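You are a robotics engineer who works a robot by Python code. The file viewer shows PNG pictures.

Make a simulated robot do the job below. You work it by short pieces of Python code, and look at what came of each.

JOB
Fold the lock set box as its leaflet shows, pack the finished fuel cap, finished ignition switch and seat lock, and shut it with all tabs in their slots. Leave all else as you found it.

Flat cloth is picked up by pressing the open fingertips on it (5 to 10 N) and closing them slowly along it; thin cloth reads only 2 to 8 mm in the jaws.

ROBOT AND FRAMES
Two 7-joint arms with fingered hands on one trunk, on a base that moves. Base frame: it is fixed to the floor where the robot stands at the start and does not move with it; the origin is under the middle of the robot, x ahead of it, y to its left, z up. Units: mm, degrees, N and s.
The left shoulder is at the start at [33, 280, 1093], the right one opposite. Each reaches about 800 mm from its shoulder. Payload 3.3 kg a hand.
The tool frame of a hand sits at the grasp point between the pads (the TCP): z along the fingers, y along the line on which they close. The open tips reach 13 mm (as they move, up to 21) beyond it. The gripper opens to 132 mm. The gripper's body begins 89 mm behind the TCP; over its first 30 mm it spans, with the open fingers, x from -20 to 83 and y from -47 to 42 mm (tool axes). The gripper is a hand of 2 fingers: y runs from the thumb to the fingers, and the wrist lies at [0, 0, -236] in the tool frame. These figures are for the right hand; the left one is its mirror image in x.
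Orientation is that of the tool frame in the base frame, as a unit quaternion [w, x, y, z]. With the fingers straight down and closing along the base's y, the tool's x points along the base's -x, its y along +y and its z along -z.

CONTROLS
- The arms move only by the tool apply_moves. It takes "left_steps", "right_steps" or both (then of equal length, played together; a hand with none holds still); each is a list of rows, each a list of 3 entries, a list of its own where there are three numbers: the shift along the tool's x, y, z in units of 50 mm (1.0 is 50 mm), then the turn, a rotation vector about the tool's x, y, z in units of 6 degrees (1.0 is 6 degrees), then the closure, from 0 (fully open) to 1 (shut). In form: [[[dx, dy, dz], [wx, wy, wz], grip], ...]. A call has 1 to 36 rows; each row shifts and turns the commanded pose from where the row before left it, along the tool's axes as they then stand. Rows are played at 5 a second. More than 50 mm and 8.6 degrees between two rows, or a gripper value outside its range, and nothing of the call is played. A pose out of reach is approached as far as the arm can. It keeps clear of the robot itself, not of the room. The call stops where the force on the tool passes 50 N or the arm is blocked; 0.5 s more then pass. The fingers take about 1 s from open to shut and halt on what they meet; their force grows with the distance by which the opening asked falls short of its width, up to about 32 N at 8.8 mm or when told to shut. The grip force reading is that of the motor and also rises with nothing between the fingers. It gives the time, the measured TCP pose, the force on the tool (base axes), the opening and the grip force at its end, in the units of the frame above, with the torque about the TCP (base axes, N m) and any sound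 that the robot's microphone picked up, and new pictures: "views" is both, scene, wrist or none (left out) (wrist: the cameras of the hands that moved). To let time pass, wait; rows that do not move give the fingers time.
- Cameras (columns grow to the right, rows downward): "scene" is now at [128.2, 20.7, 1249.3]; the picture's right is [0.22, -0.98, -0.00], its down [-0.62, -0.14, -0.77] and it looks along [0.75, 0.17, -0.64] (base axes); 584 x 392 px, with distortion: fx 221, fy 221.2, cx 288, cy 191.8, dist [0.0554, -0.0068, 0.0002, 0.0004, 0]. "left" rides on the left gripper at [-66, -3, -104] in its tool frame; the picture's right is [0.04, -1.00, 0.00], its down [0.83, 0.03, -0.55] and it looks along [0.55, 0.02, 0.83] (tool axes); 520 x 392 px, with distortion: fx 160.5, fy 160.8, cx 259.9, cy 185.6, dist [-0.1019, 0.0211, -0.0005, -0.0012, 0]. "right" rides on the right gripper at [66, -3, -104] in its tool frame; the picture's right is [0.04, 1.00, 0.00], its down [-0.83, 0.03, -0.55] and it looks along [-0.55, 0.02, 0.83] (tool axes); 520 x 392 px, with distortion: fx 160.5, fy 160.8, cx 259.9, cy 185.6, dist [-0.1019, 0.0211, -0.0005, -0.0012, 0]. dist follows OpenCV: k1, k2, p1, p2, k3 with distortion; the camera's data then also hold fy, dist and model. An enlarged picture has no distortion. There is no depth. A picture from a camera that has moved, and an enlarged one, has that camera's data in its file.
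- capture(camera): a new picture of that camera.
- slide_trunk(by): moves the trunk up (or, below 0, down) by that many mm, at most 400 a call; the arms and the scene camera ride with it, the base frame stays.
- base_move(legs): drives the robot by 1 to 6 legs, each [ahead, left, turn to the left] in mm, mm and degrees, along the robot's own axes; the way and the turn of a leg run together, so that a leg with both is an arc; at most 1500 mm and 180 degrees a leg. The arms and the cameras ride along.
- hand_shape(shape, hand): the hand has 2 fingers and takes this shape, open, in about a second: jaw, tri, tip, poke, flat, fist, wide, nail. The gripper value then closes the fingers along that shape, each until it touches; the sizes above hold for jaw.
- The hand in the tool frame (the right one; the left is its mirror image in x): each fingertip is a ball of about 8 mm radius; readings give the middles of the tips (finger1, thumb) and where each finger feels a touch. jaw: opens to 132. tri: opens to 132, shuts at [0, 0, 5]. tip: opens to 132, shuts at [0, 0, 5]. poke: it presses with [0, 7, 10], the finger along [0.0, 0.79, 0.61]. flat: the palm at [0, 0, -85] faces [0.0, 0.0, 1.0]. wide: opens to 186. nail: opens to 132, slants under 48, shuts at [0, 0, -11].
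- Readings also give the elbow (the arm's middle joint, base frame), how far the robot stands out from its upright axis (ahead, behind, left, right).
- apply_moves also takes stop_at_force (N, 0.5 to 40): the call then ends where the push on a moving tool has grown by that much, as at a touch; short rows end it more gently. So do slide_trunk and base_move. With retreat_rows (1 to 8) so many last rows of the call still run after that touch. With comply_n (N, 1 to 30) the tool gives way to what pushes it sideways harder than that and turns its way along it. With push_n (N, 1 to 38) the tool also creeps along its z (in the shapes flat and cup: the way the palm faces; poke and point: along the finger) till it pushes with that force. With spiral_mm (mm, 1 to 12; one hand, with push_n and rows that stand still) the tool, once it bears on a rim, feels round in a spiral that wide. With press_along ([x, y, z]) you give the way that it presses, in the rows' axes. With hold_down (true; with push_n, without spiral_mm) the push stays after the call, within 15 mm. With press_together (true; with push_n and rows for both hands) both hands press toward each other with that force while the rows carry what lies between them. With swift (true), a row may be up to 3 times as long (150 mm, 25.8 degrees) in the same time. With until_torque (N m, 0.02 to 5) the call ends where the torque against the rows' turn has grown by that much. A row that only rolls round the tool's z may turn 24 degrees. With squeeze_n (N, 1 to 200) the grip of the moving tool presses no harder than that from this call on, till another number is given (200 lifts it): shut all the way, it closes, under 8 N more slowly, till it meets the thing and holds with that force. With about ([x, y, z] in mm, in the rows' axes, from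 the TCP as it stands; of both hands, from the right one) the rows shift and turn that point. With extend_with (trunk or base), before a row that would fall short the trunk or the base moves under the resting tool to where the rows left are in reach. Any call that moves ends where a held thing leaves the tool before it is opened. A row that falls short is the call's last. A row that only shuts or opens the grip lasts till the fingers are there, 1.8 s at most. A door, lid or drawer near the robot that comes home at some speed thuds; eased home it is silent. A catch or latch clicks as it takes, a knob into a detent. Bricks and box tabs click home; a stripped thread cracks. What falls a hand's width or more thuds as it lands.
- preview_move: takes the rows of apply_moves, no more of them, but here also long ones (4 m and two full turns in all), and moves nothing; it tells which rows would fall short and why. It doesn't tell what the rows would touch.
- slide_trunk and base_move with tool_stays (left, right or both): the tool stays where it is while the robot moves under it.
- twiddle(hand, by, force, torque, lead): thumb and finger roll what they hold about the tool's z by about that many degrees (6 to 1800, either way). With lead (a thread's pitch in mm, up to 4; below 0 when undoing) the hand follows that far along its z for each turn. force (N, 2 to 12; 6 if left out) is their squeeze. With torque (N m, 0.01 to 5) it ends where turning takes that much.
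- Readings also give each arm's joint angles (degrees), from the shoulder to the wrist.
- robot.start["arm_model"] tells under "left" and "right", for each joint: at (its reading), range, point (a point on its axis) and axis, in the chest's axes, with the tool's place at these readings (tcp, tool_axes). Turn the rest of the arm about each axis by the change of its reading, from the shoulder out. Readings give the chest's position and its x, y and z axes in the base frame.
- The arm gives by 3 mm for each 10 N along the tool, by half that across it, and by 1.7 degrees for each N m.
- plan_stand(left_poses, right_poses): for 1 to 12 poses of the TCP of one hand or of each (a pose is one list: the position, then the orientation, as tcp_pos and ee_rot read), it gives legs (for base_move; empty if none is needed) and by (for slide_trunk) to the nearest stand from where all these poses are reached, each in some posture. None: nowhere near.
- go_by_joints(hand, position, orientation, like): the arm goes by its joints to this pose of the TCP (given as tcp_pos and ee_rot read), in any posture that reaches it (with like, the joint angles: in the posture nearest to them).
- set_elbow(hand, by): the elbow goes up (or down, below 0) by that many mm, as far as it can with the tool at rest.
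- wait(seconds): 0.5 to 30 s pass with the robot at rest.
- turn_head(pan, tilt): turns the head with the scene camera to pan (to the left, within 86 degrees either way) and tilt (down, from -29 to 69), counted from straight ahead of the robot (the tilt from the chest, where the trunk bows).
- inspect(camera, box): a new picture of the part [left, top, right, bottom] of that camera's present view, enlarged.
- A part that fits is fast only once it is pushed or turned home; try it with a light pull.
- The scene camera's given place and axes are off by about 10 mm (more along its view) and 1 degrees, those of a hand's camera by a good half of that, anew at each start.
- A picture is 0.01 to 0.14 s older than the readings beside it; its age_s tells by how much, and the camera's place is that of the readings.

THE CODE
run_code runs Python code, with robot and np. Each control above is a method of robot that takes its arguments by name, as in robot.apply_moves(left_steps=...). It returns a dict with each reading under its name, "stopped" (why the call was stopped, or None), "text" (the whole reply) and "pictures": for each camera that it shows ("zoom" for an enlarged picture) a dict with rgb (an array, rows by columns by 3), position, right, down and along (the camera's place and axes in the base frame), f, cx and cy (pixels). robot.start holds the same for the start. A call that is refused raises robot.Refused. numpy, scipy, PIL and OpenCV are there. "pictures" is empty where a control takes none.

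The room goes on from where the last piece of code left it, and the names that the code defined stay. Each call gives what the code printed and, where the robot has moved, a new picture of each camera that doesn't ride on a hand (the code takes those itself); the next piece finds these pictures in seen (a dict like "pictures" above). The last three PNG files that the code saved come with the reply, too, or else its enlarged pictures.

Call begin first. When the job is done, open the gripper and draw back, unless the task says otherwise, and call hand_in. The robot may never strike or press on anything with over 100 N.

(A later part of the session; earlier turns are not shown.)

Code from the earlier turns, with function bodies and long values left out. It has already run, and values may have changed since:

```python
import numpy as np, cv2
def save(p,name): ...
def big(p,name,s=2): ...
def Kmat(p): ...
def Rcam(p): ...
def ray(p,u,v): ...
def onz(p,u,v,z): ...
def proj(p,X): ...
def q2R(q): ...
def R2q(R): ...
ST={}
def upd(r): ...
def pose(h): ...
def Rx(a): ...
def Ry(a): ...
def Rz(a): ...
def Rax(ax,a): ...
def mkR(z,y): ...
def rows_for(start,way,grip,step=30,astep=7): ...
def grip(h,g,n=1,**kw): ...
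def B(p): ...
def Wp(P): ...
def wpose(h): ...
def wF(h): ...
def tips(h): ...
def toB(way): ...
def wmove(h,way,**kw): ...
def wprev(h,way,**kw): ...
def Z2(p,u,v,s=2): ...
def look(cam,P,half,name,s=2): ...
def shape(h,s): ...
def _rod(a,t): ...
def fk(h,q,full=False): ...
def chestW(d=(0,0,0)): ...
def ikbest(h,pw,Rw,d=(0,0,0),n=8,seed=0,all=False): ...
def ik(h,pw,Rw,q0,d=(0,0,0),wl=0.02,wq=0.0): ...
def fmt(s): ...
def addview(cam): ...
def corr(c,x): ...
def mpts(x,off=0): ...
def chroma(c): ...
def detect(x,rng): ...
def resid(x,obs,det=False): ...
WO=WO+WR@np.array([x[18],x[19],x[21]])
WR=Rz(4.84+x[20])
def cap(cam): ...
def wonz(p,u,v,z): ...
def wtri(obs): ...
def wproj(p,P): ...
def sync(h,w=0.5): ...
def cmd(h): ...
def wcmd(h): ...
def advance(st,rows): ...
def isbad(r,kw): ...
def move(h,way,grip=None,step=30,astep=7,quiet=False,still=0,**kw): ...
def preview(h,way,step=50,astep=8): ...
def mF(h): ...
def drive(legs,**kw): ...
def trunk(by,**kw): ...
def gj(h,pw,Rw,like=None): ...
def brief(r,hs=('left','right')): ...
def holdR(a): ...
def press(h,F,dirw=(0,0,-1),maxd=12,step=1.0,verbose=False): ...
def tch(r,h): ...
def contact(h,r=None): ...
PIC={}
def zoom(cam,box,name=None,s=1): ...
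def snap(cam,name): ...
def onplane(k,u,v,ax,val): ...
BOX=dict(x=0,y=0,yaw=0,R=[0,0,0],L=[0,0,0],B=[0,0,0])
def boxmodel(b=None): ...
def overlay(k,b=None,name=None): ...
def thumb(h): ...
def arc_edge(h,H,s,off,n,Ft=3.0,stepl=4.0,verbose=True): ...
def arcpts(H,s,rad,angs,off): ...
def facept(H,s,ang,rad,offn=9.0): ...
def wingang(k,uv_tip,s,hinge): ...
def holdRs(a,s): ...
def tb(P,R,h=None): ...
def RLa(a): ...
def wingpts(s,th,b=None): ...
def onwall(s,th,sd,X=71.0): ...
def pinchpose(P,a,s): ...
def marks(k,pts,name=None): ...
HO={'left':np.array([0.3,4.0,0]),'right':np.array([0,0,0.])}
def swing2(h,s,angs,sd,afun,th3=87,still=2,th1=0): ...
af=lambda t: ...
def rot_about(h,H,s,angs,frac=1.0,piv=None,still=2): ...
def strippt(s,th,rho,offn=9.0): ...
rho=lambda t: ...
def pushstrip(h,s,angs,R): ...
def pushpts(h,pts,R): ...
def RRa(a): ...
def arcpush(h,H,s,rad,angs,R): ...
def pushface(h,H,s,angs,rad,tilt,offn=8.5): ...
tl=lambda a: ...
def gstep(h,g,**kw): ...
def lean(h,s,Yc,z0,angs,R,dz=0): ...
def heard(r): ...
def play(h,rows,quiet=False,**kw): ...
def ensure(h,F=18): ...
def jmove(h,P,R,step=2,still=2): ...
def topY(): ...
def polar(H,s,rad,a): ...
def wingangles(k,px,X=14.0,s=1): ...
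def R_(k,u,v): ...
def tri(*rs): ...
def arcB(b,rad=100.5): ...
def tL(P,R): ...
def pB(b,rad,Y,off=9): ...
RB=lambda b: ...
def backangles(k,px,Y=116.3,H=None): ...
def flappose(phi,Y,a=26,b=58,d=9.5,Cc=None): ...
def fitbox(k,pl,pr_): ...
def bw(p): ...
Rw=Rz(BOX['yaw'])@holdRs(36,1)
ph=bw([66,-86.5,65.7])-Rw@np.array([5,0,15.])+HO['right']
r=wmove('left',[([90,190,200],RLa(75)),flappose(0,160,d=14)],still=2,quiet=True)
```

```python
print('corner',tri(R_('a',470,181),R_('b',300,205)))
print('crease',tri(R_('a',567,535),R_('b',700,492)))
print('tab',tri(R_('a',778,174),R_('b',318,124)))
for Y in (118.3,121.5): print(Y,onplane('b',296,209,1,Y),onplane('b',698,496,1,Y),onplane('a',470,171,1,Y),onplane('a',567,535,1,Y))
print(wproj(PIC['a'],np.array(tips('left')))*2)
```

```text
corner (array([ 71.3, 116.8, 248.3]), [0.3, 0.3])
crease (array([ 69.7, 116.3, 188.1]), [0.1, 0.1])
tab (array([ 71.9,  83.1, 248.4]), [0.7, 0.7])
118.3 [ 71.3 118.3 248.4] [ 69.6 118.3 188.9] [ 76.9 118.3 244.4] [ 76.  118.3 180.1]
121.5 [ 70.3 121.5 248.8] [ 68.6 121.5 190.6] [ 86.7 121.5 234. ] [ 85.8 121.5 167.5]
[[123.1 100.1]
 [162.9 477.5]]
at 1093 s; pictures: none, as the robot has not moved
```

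```python
C=np.array([72.3,0,184.])
FP=lambda phi,Y=107,d=8.5: flappose(phi,Y,a=39.5-np.sqrt(21.5**2-d*d),b=39.5+np.sqrt(21.5**2-d*d),d=d)
r=wmove('left',[FP(0,135,14.5)],still=1,quiet=True)
r=wmove('left',[FP(0,107,14.5)],still=2,quiet=True,step=7); print(tips('left'),mF('left'),tch(r,'left'),r['stopped'])
look('scene',[60,100,205],90,'c.png')
for ph_ in ([0],[6,12,18],[24,30]):
    r=wmove('left',[FP(p) for p in ph_],still=2,quiet=True,step=7); print(ph_[-1],tips('left'),mF('left'),r['left_moment'],r['left_grip_force'],'hold',mF('right'),tch(r,'left'),heard(r),r['stopped'])
look('scene',[40,50,150],180,'a.png')
look('left',[64,118,205],60,'b.png')
```

```text
[array([ 87.4, 107.9, 238.7]), array([ 58.3, 107.1, 206.7])] [ 0.2 -0.1 -0.4]  None
0 [array([ 81.9, 107.5, 242.5]), array([ 64.5, 106.8, 202.9])] [0.1 0.1 0.2] [0.01, 0.02, 0.0] 0.2 hold [-0.7  1.5 17.6] left_touch: [[-5.8, 18.4, 6.4], [6.7, -19.2, 4.9]] [] None
18 [array([ 62.3, 107.8, 243.4]), array([ 57.5, 108.2, 200.2])] [-1.2 -1.2 -0.1] [-0.03, 0.25, 0.01] 8.5 hold [-0.7  2.2 17.5] left_touch: [[-4.7, 19.1, 4.8], [6.4, -20.3, 3.2]] [] None
30 [array([ 51.3, 107.1, 239.5]), array([ 56. , 106.5, 196. ])] [-1.6 -1.2  0.1] [0.01, 0.31, 0.01] 1.5 hold [-1.2  1.9 17.2] left_touch: [[-4.6, 18.9, 5.3], [6.0, -20.2, 3.9]] [] None
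at 1099 s; pictures: scene, c.png, a.png, b.png
```

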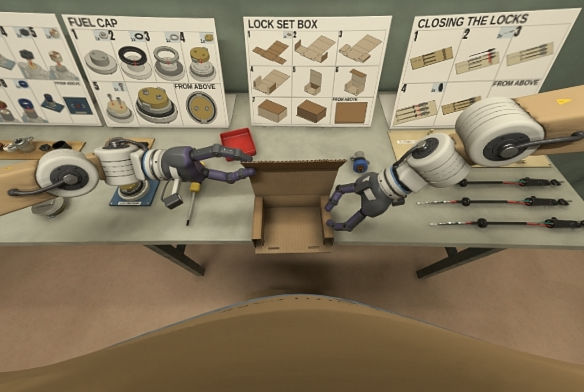

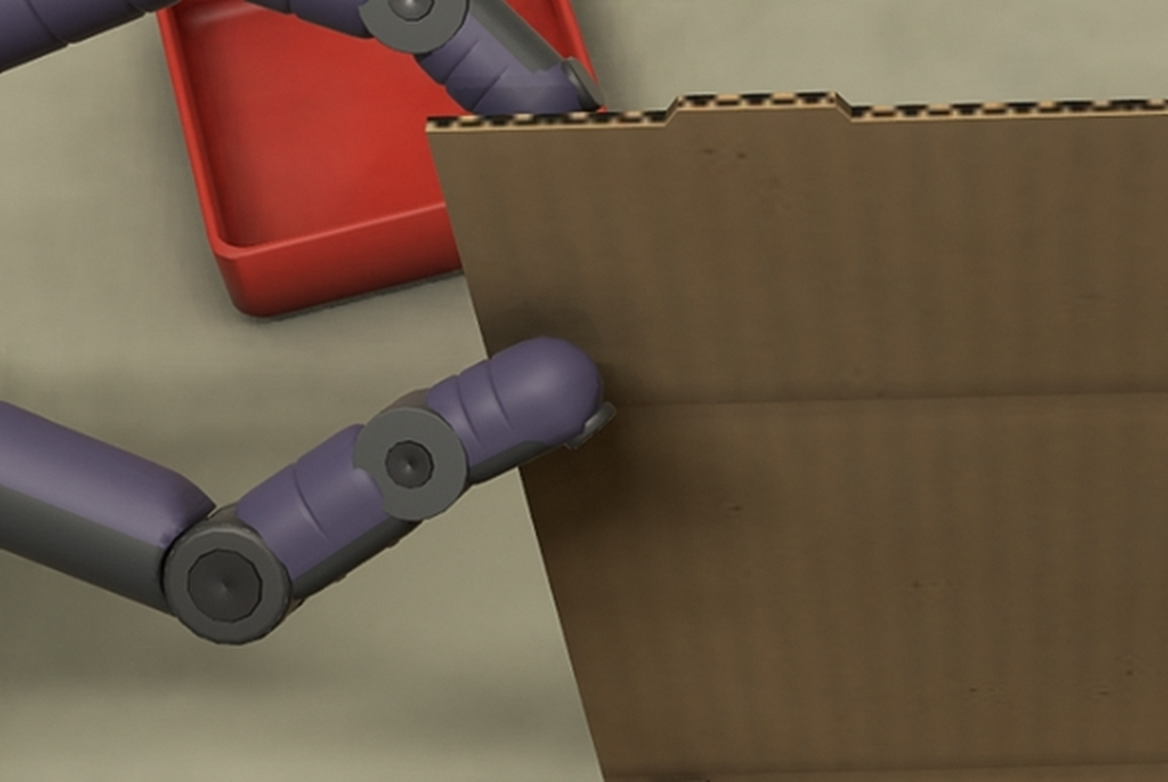

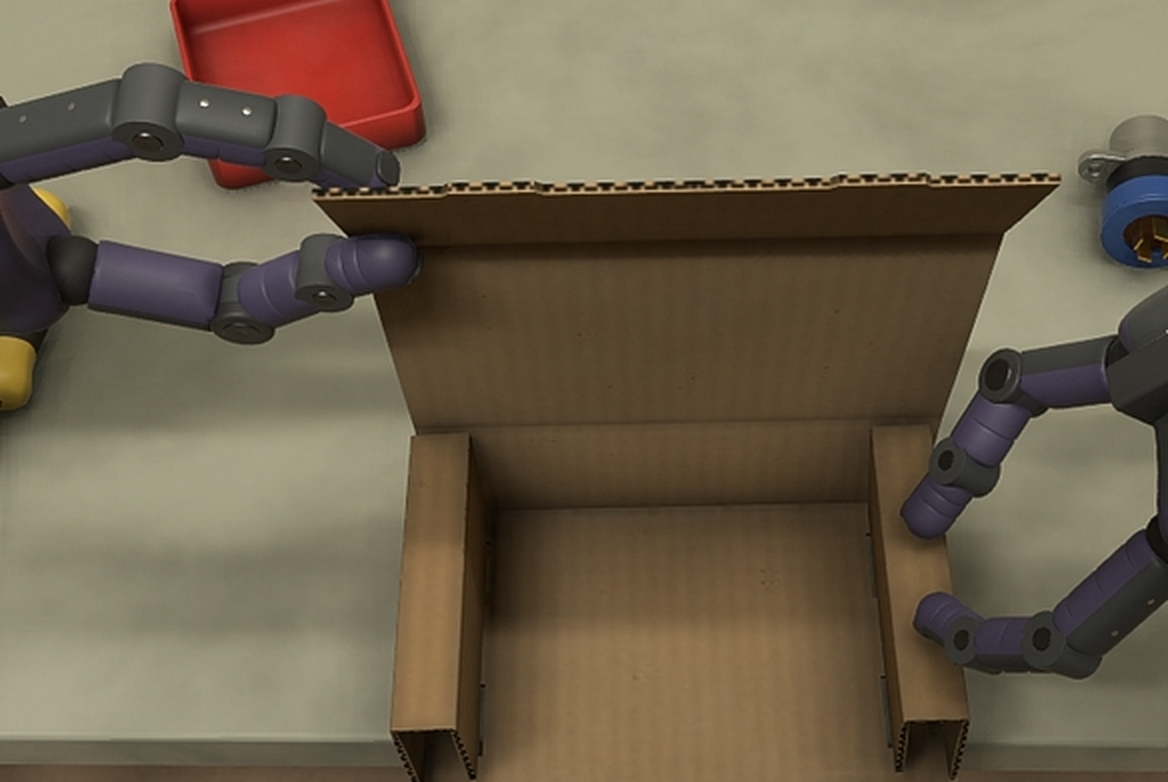

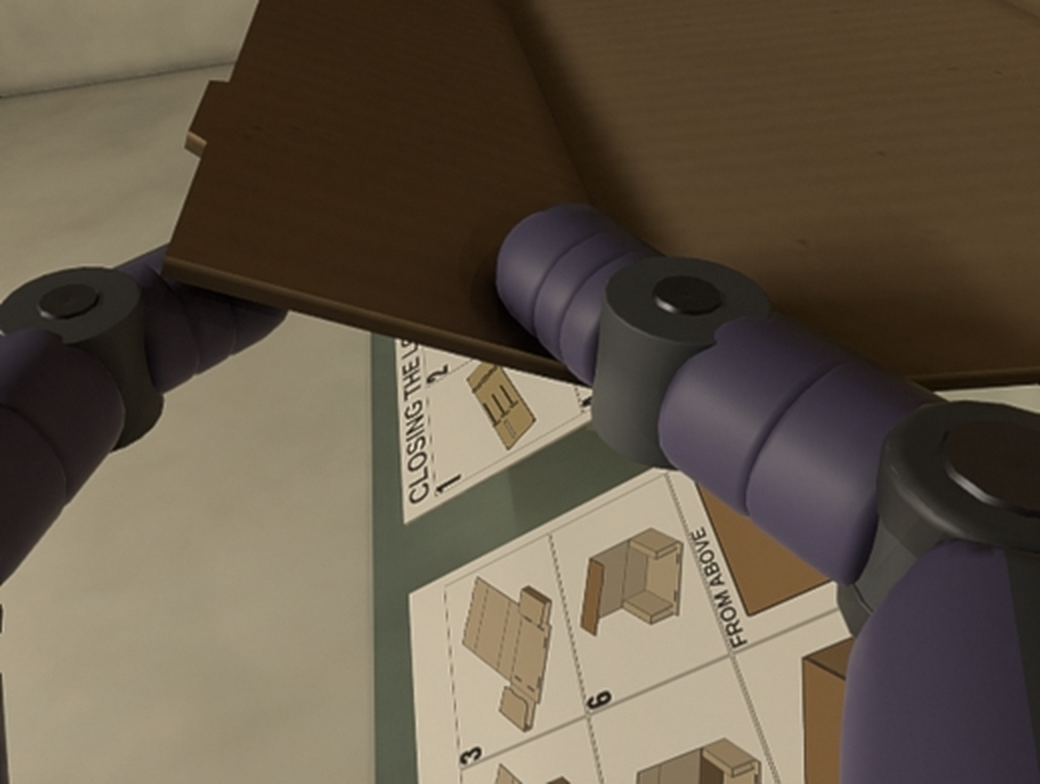

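```python
for ph_ in ([36,42,48,54,60],[66,72,78],[84,90]):
    r=wmove('left',[FP(p) for p in ph_],still=2,quiet=True,step=7); print(ph_[-1],tips('left'),mF('left'),r['left_moment'],r['left_grip_force'],'hold',mF('right'),tch(r,'left'),heard(r),r['stopped'])
    if r['stopped'] or abs(r['left_moment'][1])>0.55: break
look('scene',[40,50,150],180,'a.png')
look('left',[50,118,170],70,'b.png')
look('right',[50,-78,170],70,'c.png')
```

```text
60 [array([ 23.6, 107.7, 221.9]), array([ 49.8, 108.7, 187.1])] [-1.3 -0.   0.9] [-0.02, 0.19, -0.01] 2.2 hold [-0.3  2.2 17.1] left_touch: [[-4.5, 19.8, 4.5], [6.0, -18.3, 4.2]] [] None
78 [array([ 17.2, 107.4, 205.7]), array([ 51.6, 108. , 181.1])] [-1.4 -1.4  2.6] [0.0, 0.15, 0.0] 1.4 hold [-0.6  2.3 17.1] left_touch: [[-5.1, 20.1, 5.3], [6.1, -18.0, 3.7]] [] None
90 [array([ 12.3, 105. , 193.2]), array([ 51.9, 107.9, 176.6])] [-1.5 -0.7  2.7] [-0.05, 0.12, 0.02] 0.5 hold [ 0.1  2.5 17.6] left_touch: [[-5.1, 19.6, 5.8], [4.8, -25.0, -1.2]] [] None
at 1103 s; pictures: scene, a.png, b.png, c.png
```

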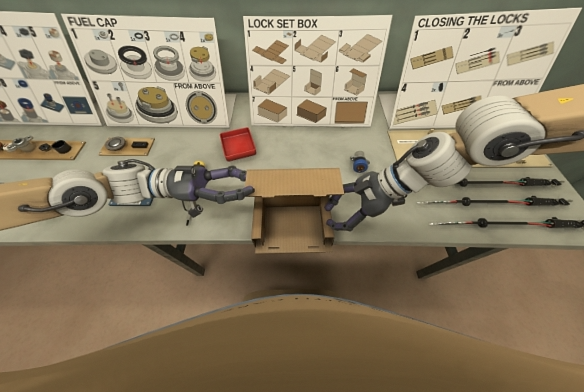

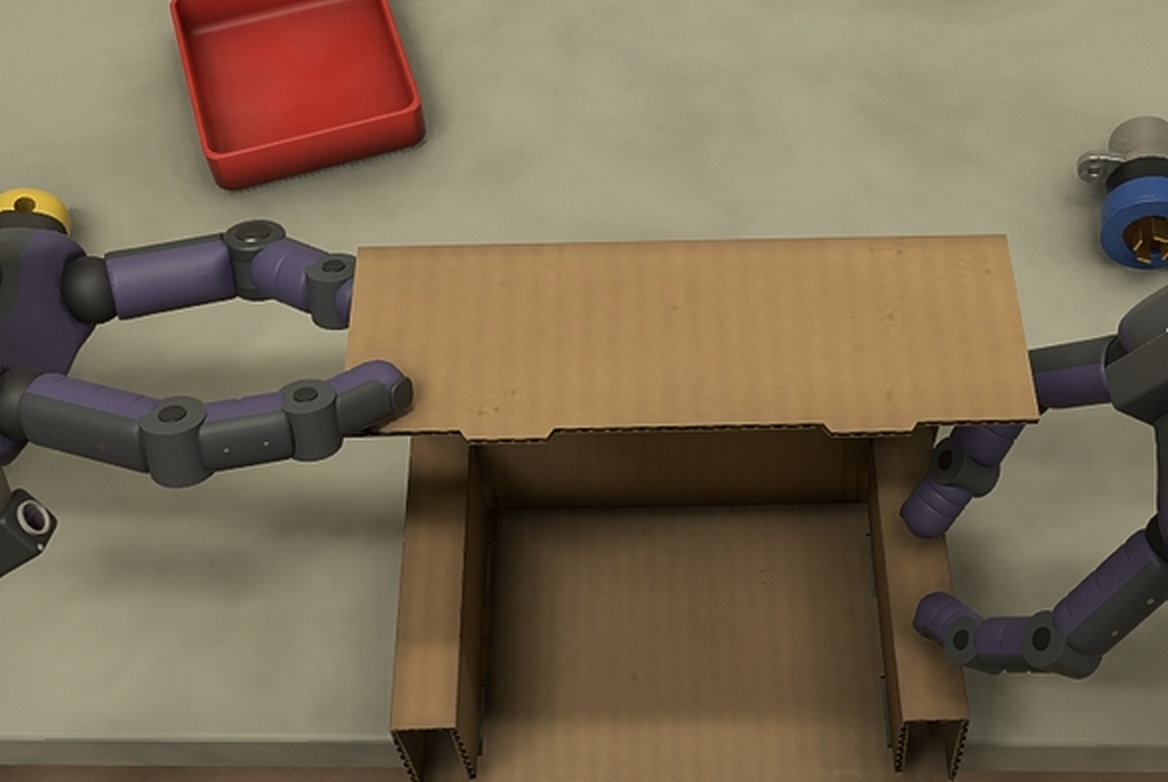

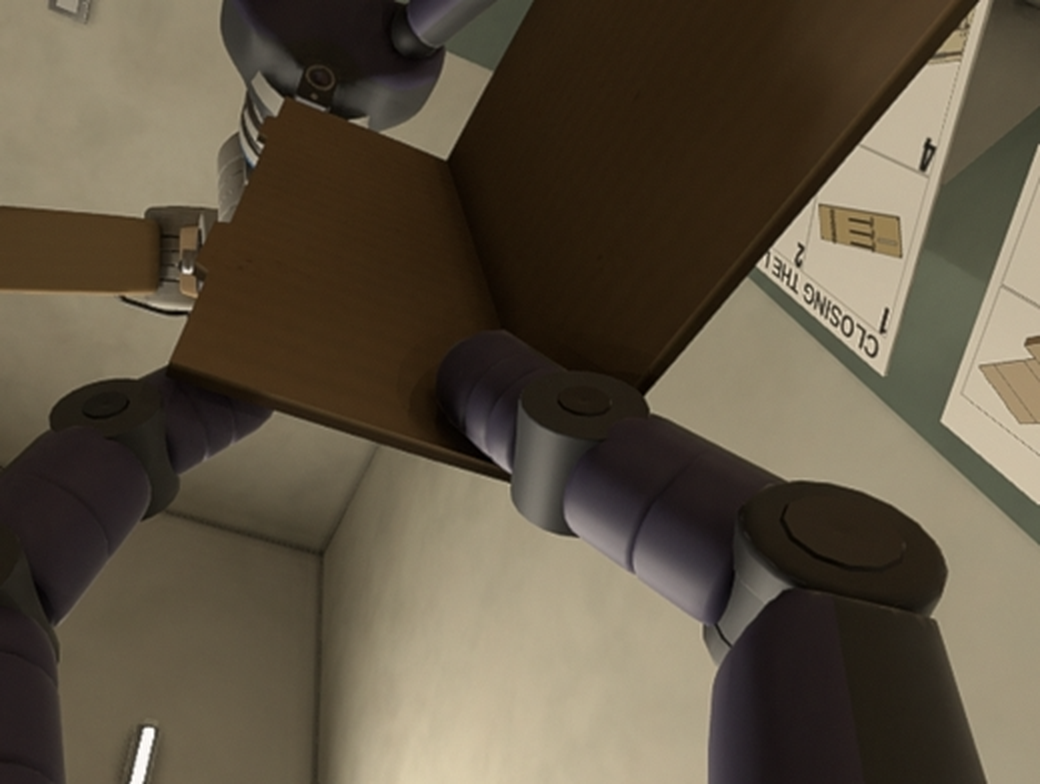

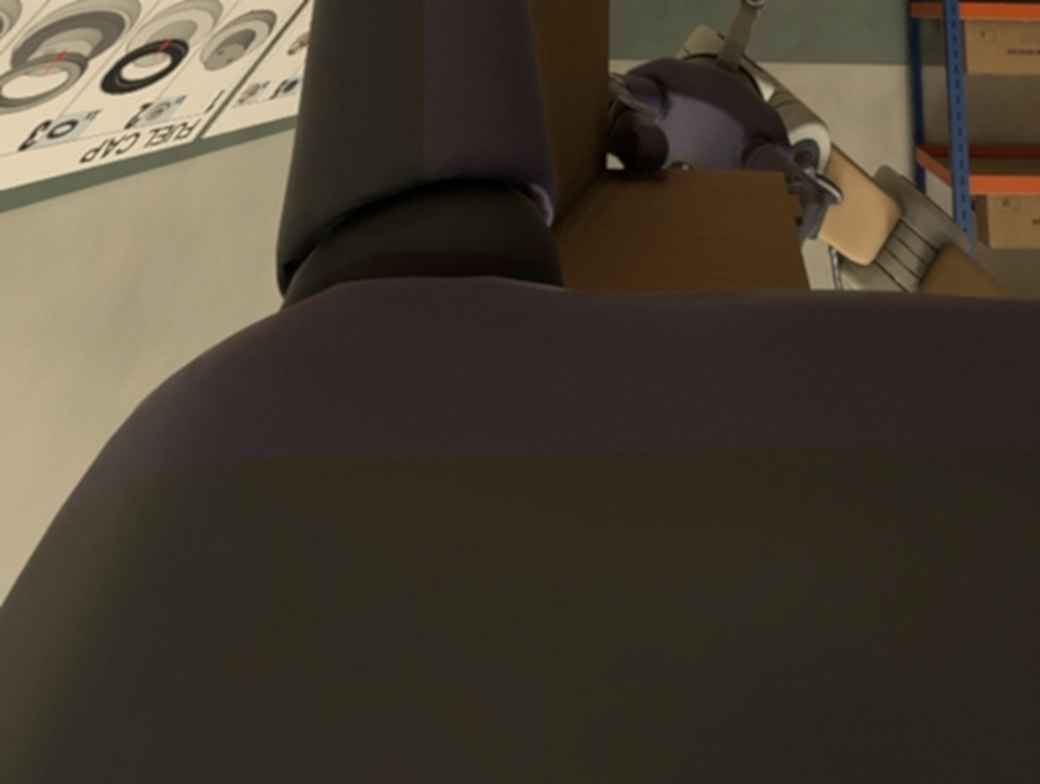

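```python
r=wmove('left',[FP(p) for p in (93,96)],still=2,quiet=True,step=7); print(tips('left'),mF('left'),r['left_moment'],tch(r,'left'),heard(r),r['stopped'])
r=upd(robot.wait(seconds=8)); print(mF('left'),r['left_moment'])
look('scene',[40,50,150],180,'a.png')
for p_,d_ in ((93,11),(90,14.5),(82,14.5),(74,14.5),(66,14.5)):
    r=wmove('left',[FP(p_,107,d_)],still=2,quiet=True,step=7); print(p_,tips('left'),mF('left'),r['left_moment'],tch(r,'left'),heard(r),r['stopped'])
    if not tch(r,'left') and np.linalg.norm(mF('left'))<0.5: break
look('scene',[40,50,150],180,'c.png')
look('left',[50,118,170],70,'b.png')
```

```text
[array([ 13. , 106.8, 186.7]), array([ 53.2, 108.2, 174.1])] [-1.6 -0.   3.3] [0.0, 0.08, 0.08] left_touch: [[-6.2, 18.9, 4.5], [3.5, -29.2, -4.5]] [] None
[-1.   0.   2.5] [-0.01, 0.02, 0.01]
L t 1113.2 W [ 35.5 111.4 181.8] z [0.0, -1.0, 0.0] y [-0.91, -0.0, 0.42] F [-1.3  0.7  0.5] w 27.5 gf 0.2 J [55, 55, -93, 102, 2, 44, -12] tips [ 15.4 106.6 191.2] [ 54.7 106.1 173.2]
   > left_touch: [[-6.1, 19.5, 4.6], -]
   > right_touch: [[5.1, 21.3, 15.4], -]
   > stopped in row 3 (left hand): the held thing left the tool; the commanded pose is now the measured one
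93 [array([ 15.4, 106.6, 191.2]), array([ 54.7, 106.1, 173.2])] [-1.   0.   2.5] [-0.03, 0.04, 0.02] left_touch: [[-6.1, 19.5, 4.6], -] [] stopped in row 3 (left hand): the held thing left the tool; the commanded pose is now the measured one
90 [array([ 16.8, 105.9, 197.8]), array([ 48.1, 105.3, 169.7])] [0.4 0.1 1.2] [-0.02, 0.04, -0.02] left_touch: [[-4.6, 15.7, 5.3], -] [] None
82 [array([ 18. , 106.5, 205. ]), array([ 45.1, 106. , 172.8])] [-0.   0.4  0.8] [0.0, 0.0, 0.03] left_touch: [[-6.3, 16.6, 6.4], -] [] None
74 [array([ 22.6, 105.2, 213.4]), array([ 44.1, 105.8, 177.9])] [0.1 0.2 0. ] [0.02, 0.04, -0.02]  [] None
at 1118 s; pictures: scene, a.png, c.png, b.png
```

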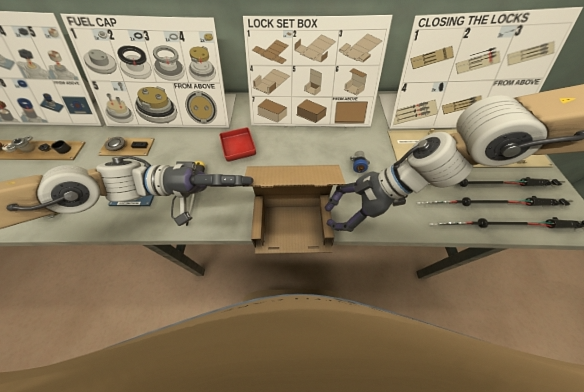

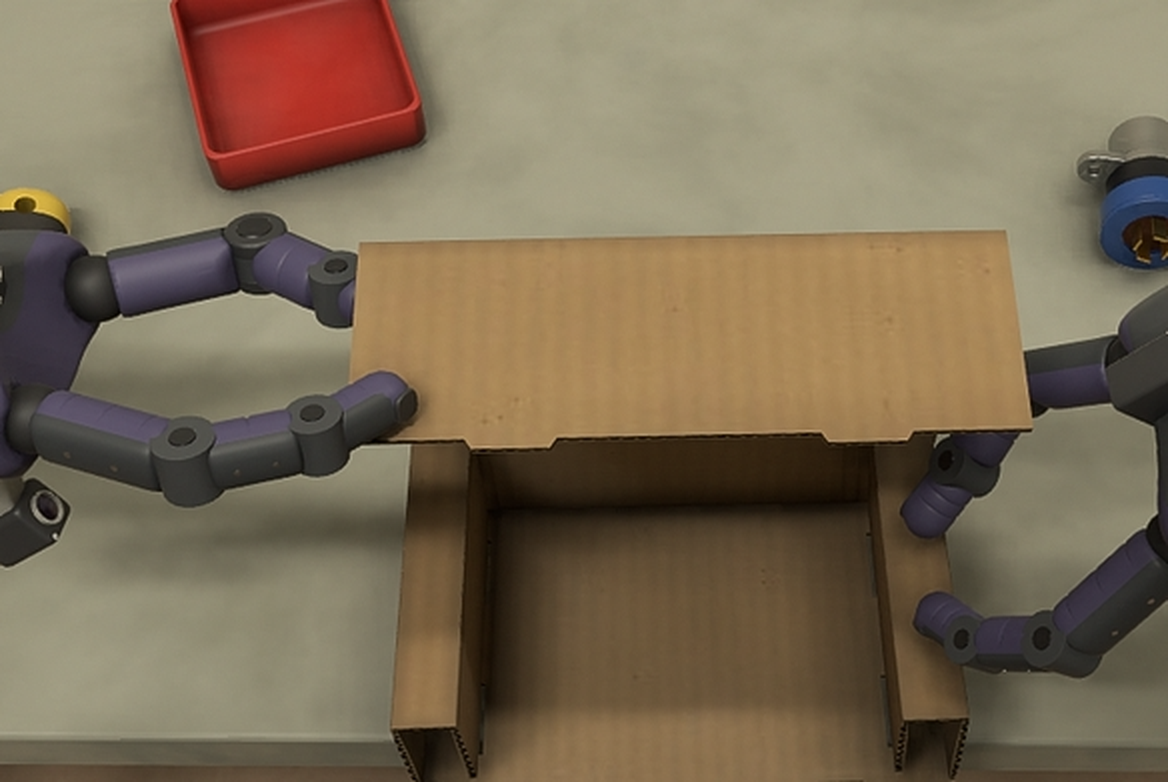

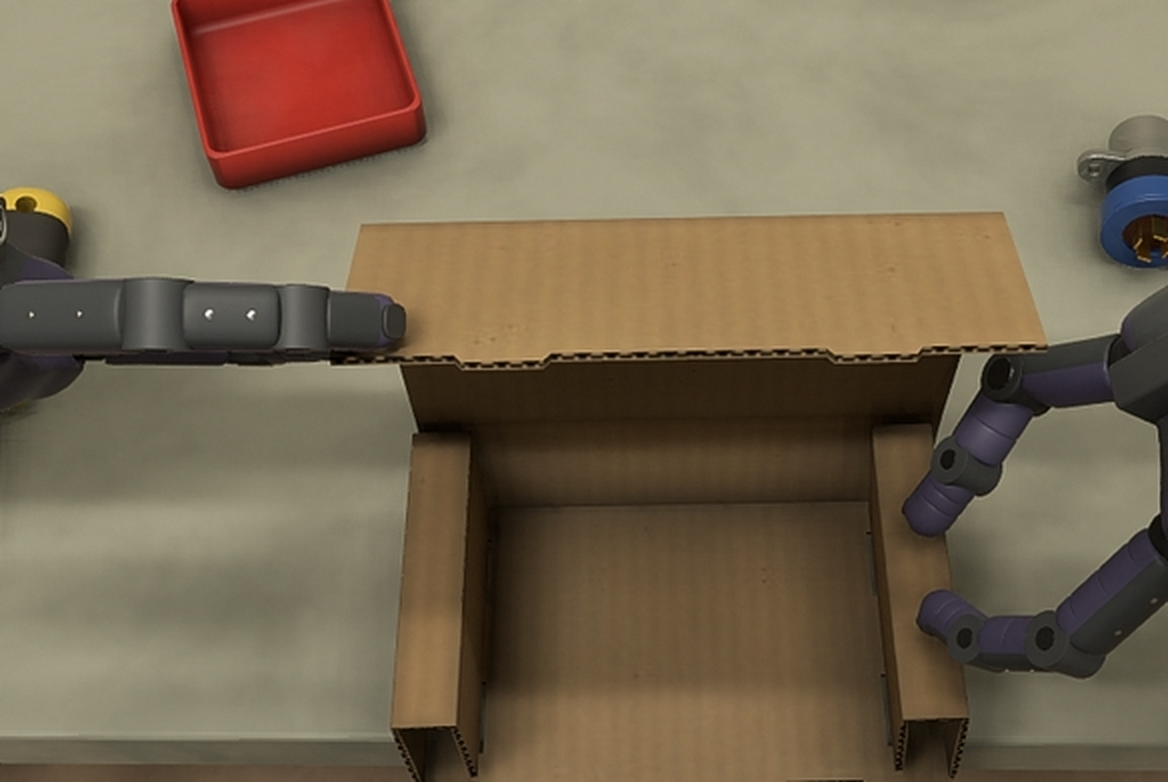

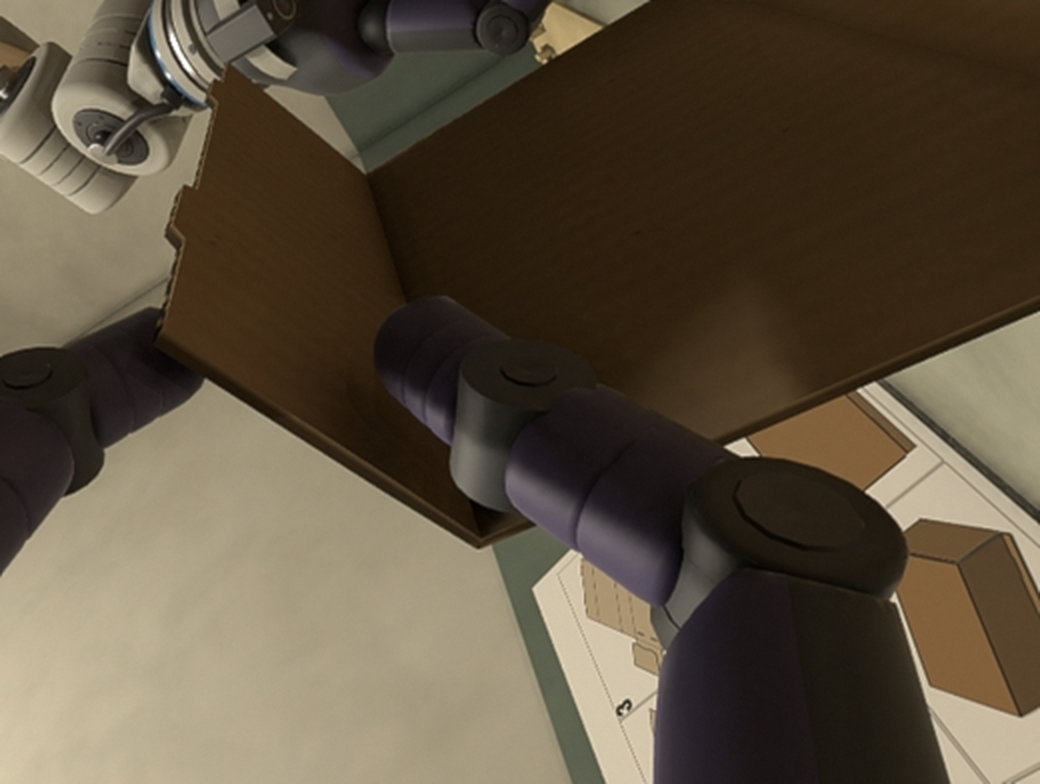

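```python
ensure('right',17)
C=np.array([74.0,0,184.])
def FQ(phi,Y=108,d=8.5,L=35.5,m=44.0):
    s=np.sqrt((L/2)**2-d*d); return flappose(phi,Y,a=m-s,b=m+s,d=d)
r=wmove('left',[FQ(73,108,14.5)+(0.85,)],still=3,quiet=True,step=5); print(tips('left'),mF('left'),tch(r,'left'),r['left_width'])
ensure('right',17)
for ph_ in ([78,84,90,96],[102,108],[113,117]):
    r=wmove('left',[FQ(p) for p in ph_],still=2,quiet=True,step=7); print(ph_[-1],tips('left'),mF('left'),r['left_moment'],r['left_grip_force'],'hold',mF('right'),tch(r,'left'),heard(r),r['stopped'])
    if r['stopped'] or abs(r['left_moment'][1])>0.55: break
look('scene',[40,50,150],180,'a.png')
look('left',[50,118,160],70,'b.png')
```

```text
R t 1125.7 W [ 17.1 -67.2  79.3] z [-0.02, 0.6, -0.8] y [-1.0, -0.04, -0.0] F [-1.8 -1.2 18.3] w 21.2 gf 0.1 J [92, 39, -119, 119, -29, -1, -19] tips [ -1.3 -65.5  75.7] [ 35.6 -63.   75.4]
   > right_touch: [[5.0, 17.3, 14.0], [5.3, -20.8, 14.5]]
[array([ 24.5, 107.7, 216. ]), array([ 36.6, 108.5, 179.6])] [-0.2 -0.2  0.5] left_touch: [[-3.9, 14.3, 6.4], -] 21.0
96 [array([ 12. , 107.6, 186.9]), array([ 45.4, 108.3, 173. ])] [-0.5  0.3  2.1] [-0.04, 0.0, -0.03] 0.0 hold [-0.2 -1.3 18.2] left_touch: [[-3.6, 13.3, 6.8], -] [] None
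108 [array([ 11. , 108.9, 174.5]), array([ 47.2, 109.3, 167.5])] [-0.5 -0.3  2. ] [-0.01, 0.0, 0.0] 0.2 hold [-0.4 -1.4 17.7] left_touch: [[-3.5, 12.8, 5.1], [6.9, -14.9, 5.8]] [] None
117 [array([ 14.8, 108.1, 164.4]), array([ 51.7, 108.5, 163.2])] [-1.  -0.3  1.6] [-0.01, 0.08, 0.01] 0.1 hold [-0.4 -1.4 17.9] left_touch: [[-4.4, 13.1, 5.2], [6.0, -15.6, 4.9]] [] None
at 1132 s; pictures: scene, a.png, b.png
```

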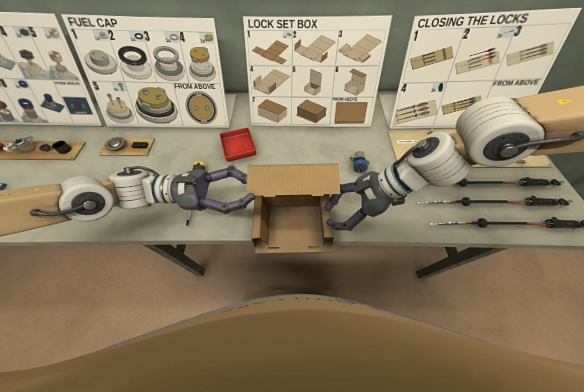

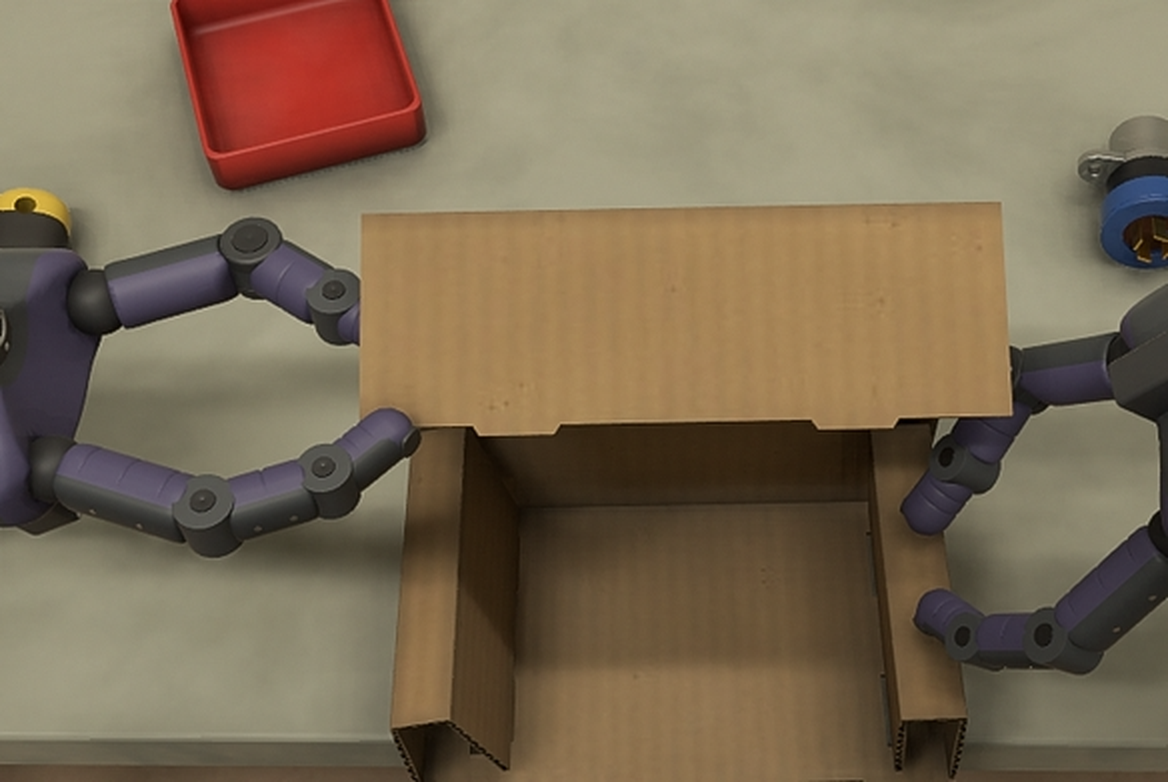

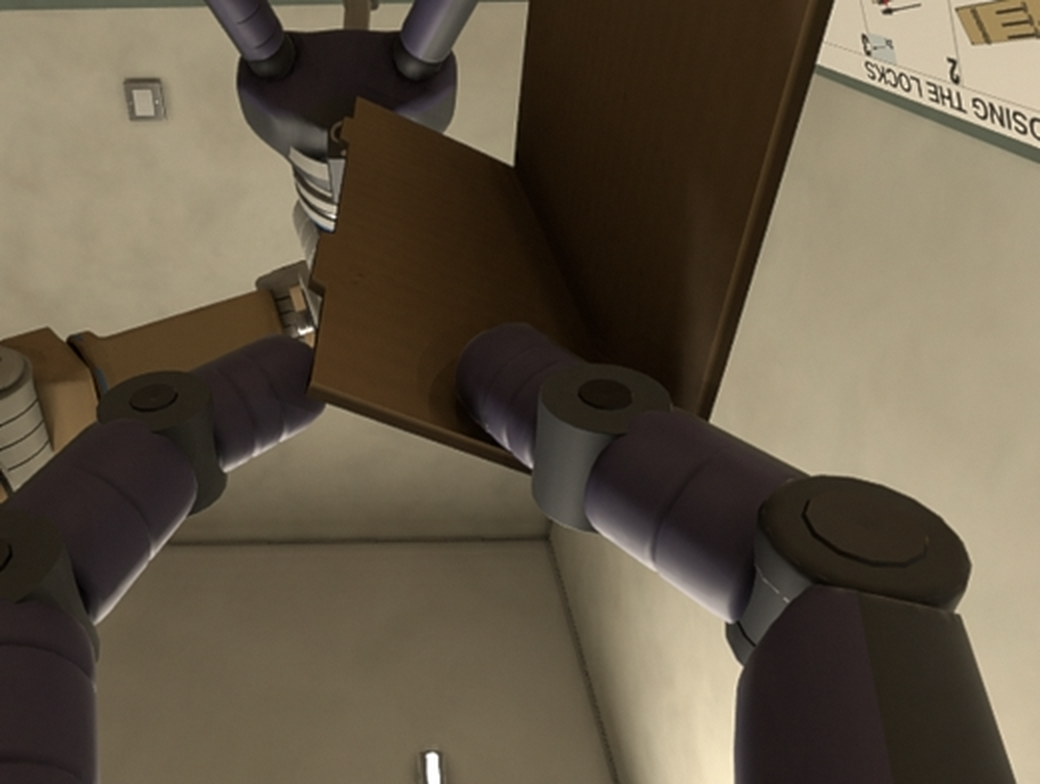

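```python
print(onplane('a',361,214,1,118.3),onplane('a',361,428,1,116.3), onplane('a',1001,203,1,-75.6),onplane('a',1012,415,1,-77.6))
r=upd(robot.wait(seconds=7)); print(mF('left'),r['left_moment'])
for p_,d_ in ((112,10),(106,13),(99,14),(92,14),(86,14)):
    r=wmove('left',[FQ(p_,108,d_,m=41)],still=2,quiet=True,step=7); print(p_,tips('left'),mF('left'),r['left_moment'],tch(r,'left'),heard(r),r['stopped'])
    if not tch(r,'left') and np.linalg.norm(mF('left'))<0.5: break
P_,R_l=wcmd('left')
r=wmove('left',[(P_+[0,30,0],R_l),(P_+[0,70,0],R_l)],still=2,quiet=True,step=10); print(heard(r),r['stopped'])
look('scene',[20,30,100],190,'a.png')
look('left',[40,118,130],110,'b.png')
```

```text
[ 85.3 118.3 180. ] [ 24.9 116.3 153.2] [ 83.1 -75.6 188.4] [ 25.6 -77.6 160.7]
[-0.3 -0.4  0.6] [0.02, -0.02, 0.03]
112 [array([ 17.1, 108.7, 171.9]), array([ 50.2, 110.4, 163.9])] [-0.   0.3  0.2] [-0.01, 0.01, 0.03]  [] None
[] None
at 1142 s; pictures: scene, a.png, b.png
```

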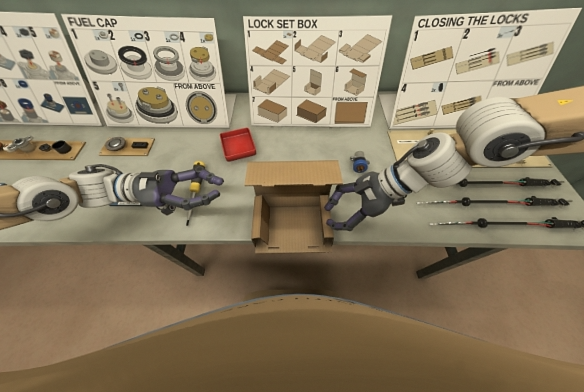

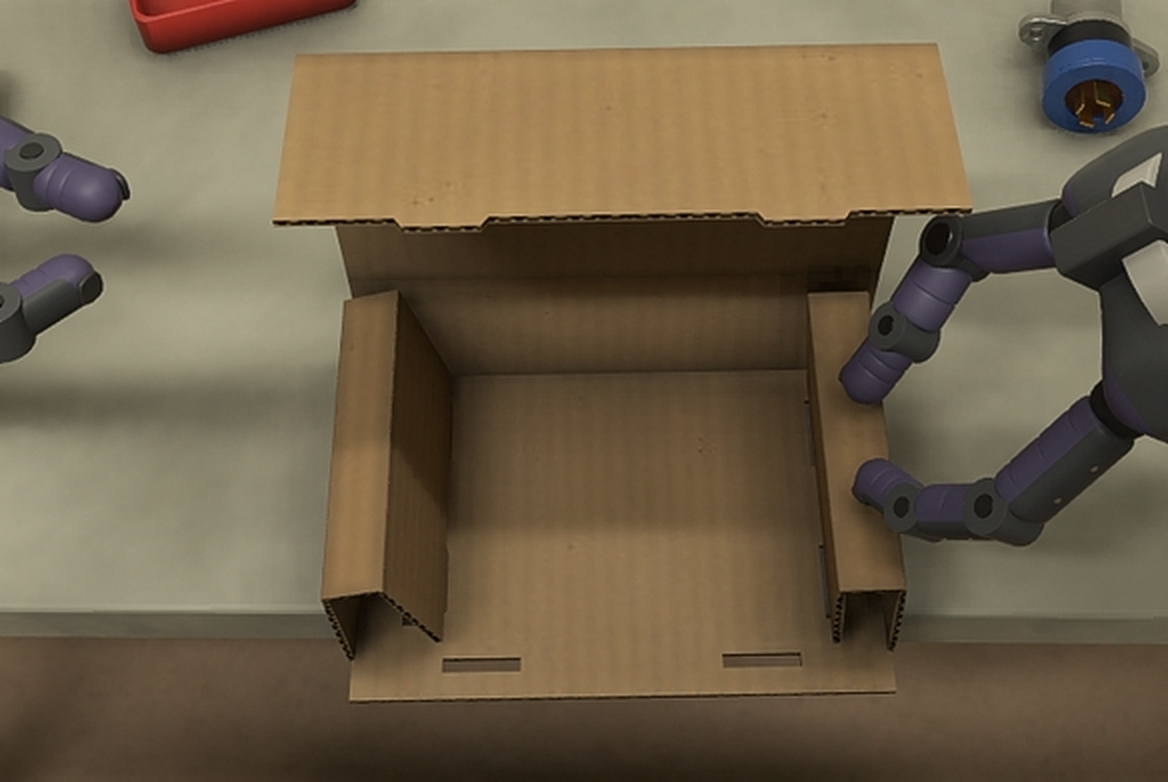

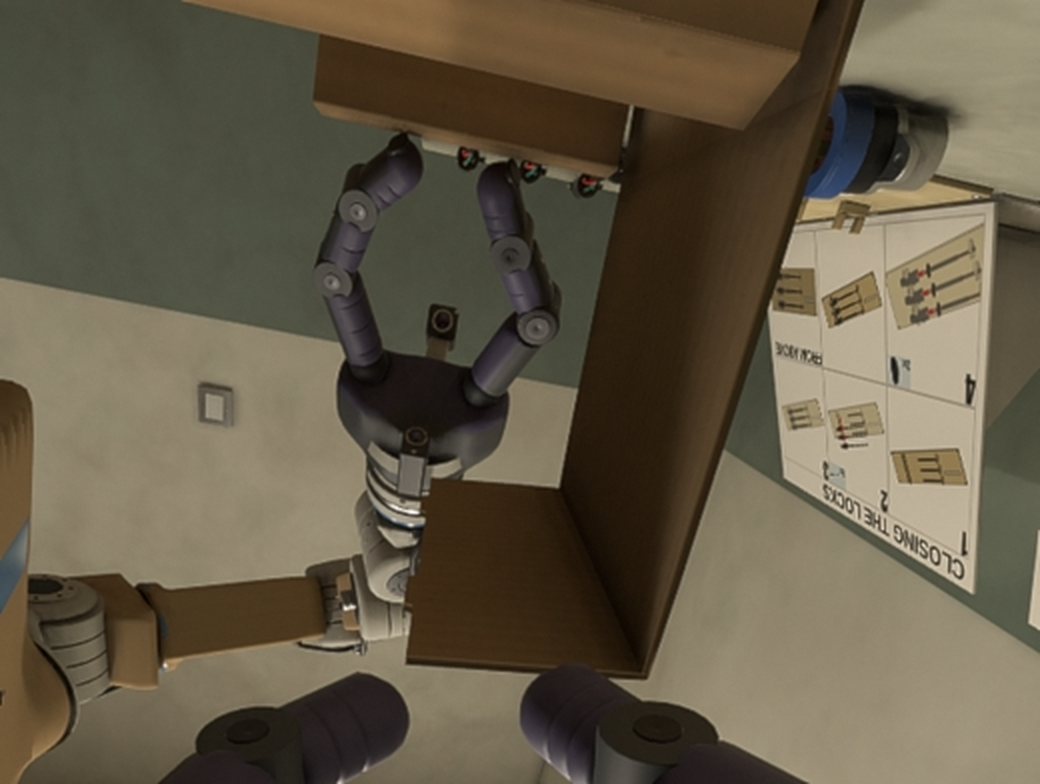

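```python
fitbox('a',(349,700),(896,691))
A=onplane('a',296,57,1,bw([135,97,0])[1]); B=onplane('a',274,222,1,bw([70,97,0])[1]); print(A,B,np.degrees(np.arctan2(*(B-A)[[2,0]])))
A=onplane('a',937,44,1,bw([135,-97,0])[1]); B=onplane('a',971,209,1,bw([70,-97,0])[1]); print(A,B,np.degrees(np.arctan2(*(B-A)[[2,0]])))
Xl=bw([14.7,90,0])[0]
print(wingangles('a',[(352,657),(325,599),(381,593)],Xl), onplane('a',440,639,0,Xl+3.2))
BOX['B']=[84,3,92]; BOX['L']=[90,70,90]
look('scene',[-20,95,35],60,'b.png'); overlay('b'); overlay('a')
```

```text
{'x': -49.3, 'y': 17.0, 'yaw': 1.37, 'R': [92, 88, 92], 'L': [90, 90, 90], 'B': [90, 0, 0]} width 192.68699330623716
[ 90.8 117.2 183.4] [ 27.3 115.6 188.9] 175.03368566248335
[ 96.3 -76.7 183.2] [ 32.4 -78.3 188.7] 175.023969495735
(array([[-36.8, 113.3,   4.9],
       [-36.8, 114. ,  64.3],
       [-36.8,  95.1,  70.1]]), [(np.float64(89.3), np.float64(59.4)), (np.float64(73.4), np.float64(19.8))]) [-33.6  81.1  15.6]
Traceback (most recent call last):
  File "code160", line 7, in <module>
    look('scene',[-20,95,35],60,'b.png'); overlay('b'); overlay('a')
    ~~~~^^^^^^^^^^^^^^^^^^^^^^^^^^^^^^^^
TypeError: 'numpy.ndarray' object is not callable
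at 1142 s; pictures: none, as the robot has not moved
```

```python
import types
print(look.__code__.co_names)
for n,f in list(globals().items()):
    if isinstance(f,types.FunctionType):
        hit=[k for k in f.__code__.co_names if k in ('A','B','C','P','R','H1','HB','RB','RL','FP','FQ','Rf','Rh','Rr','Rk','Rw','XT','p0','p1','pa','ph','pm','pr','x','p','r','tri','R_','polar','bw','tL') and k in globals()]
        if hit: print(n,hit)
import dis; dis.dis(look)
```

```text
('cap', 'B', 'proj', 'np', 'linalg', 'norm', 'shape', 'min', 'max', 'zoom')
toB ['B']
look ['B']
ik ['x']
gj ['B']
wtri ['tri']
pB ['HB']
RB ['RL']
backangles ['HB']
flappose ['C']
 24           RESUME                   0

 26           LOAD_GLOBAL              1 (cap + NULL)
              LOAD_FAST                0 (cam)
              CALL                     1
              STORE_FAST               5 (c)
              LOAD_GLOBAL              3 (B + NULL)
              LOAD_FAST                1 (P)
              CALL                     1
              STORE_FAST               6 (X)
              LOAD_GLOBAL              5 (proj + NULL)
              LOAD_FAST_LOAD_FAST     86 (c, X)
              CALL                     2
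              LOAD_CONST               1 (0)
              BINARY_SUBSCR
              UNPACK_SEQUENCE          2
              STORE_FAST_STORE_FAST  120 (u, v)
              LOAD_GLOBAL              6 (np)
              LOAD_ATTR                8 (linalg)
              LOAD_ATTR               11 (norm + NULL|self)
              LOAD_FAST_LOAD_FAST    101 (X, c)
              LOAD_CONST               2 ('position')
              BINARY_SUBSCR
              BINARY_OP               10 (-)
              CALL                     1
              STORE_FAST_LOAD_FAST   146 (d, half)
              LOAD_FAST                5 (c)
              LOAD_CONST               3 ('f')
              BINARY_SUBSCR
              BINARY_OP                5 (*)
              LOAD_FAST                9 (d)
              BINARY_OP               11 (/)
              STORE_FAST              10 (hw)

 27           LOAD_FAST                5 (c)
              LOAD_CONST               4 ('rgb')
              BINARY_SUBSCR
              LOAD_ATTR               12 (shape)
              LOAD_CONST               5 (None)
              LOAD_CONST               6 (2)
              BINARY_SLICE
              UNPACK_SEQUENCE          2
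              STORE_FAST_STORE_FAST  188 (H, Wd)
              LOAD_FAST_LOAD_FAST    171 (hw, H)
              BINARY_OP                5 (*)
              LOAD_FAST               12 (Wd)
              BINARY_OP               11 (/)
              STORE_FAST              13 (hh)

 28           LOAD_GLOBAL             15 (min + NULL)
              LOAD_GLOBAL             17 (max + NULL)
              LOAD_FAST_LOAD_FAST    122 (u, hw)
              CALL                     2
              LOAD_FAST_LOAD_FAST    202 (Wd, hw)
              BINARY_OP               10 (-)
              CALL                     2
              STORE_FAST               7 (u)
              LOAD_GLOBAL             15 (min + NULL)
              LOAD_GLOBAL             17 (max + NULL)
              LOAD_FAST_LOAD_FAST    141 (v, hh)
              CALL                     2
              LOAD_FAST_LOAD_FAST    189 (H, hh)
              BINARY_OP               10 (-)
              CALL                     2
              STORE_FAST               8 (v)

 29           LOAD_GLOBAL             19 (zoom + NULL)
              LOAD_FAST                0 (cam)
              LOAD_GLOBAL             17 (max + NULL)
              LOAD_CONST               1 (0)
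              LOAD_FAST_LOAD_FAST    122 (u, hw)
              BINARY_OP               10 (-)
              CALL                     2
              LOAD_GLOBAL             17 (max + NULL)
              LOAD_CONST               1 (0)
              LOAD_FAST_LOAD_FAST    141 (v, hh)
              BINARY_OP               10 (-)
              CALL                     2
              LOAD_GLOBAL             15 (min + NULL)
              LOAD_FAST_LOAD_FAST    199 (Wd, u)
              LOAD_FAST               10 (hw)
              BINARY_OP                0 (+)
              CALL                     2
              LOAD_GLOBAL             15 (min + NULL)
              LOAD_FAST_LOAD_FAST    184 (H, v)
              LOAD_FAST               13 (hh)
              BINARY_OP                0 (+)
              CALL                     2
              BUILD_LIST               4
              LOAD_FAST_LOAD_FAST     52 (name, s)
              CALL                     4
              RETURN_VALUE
at 1142 s; pictures: none, as the robot has not moved
```

```python
def B(P): return np.array(P,float)@WR.T+WO
print(B(wpose('left')[0]),ST['left_tcp_pos']); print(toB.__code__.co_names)
look('scene',[-20,95,35],60,'b.png'); overlay('b'); overlay('a')
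```

```text
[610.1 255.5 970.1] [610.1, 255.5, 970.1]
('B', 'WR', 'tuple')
at 1142 s; pictures: b.png, a.png
```

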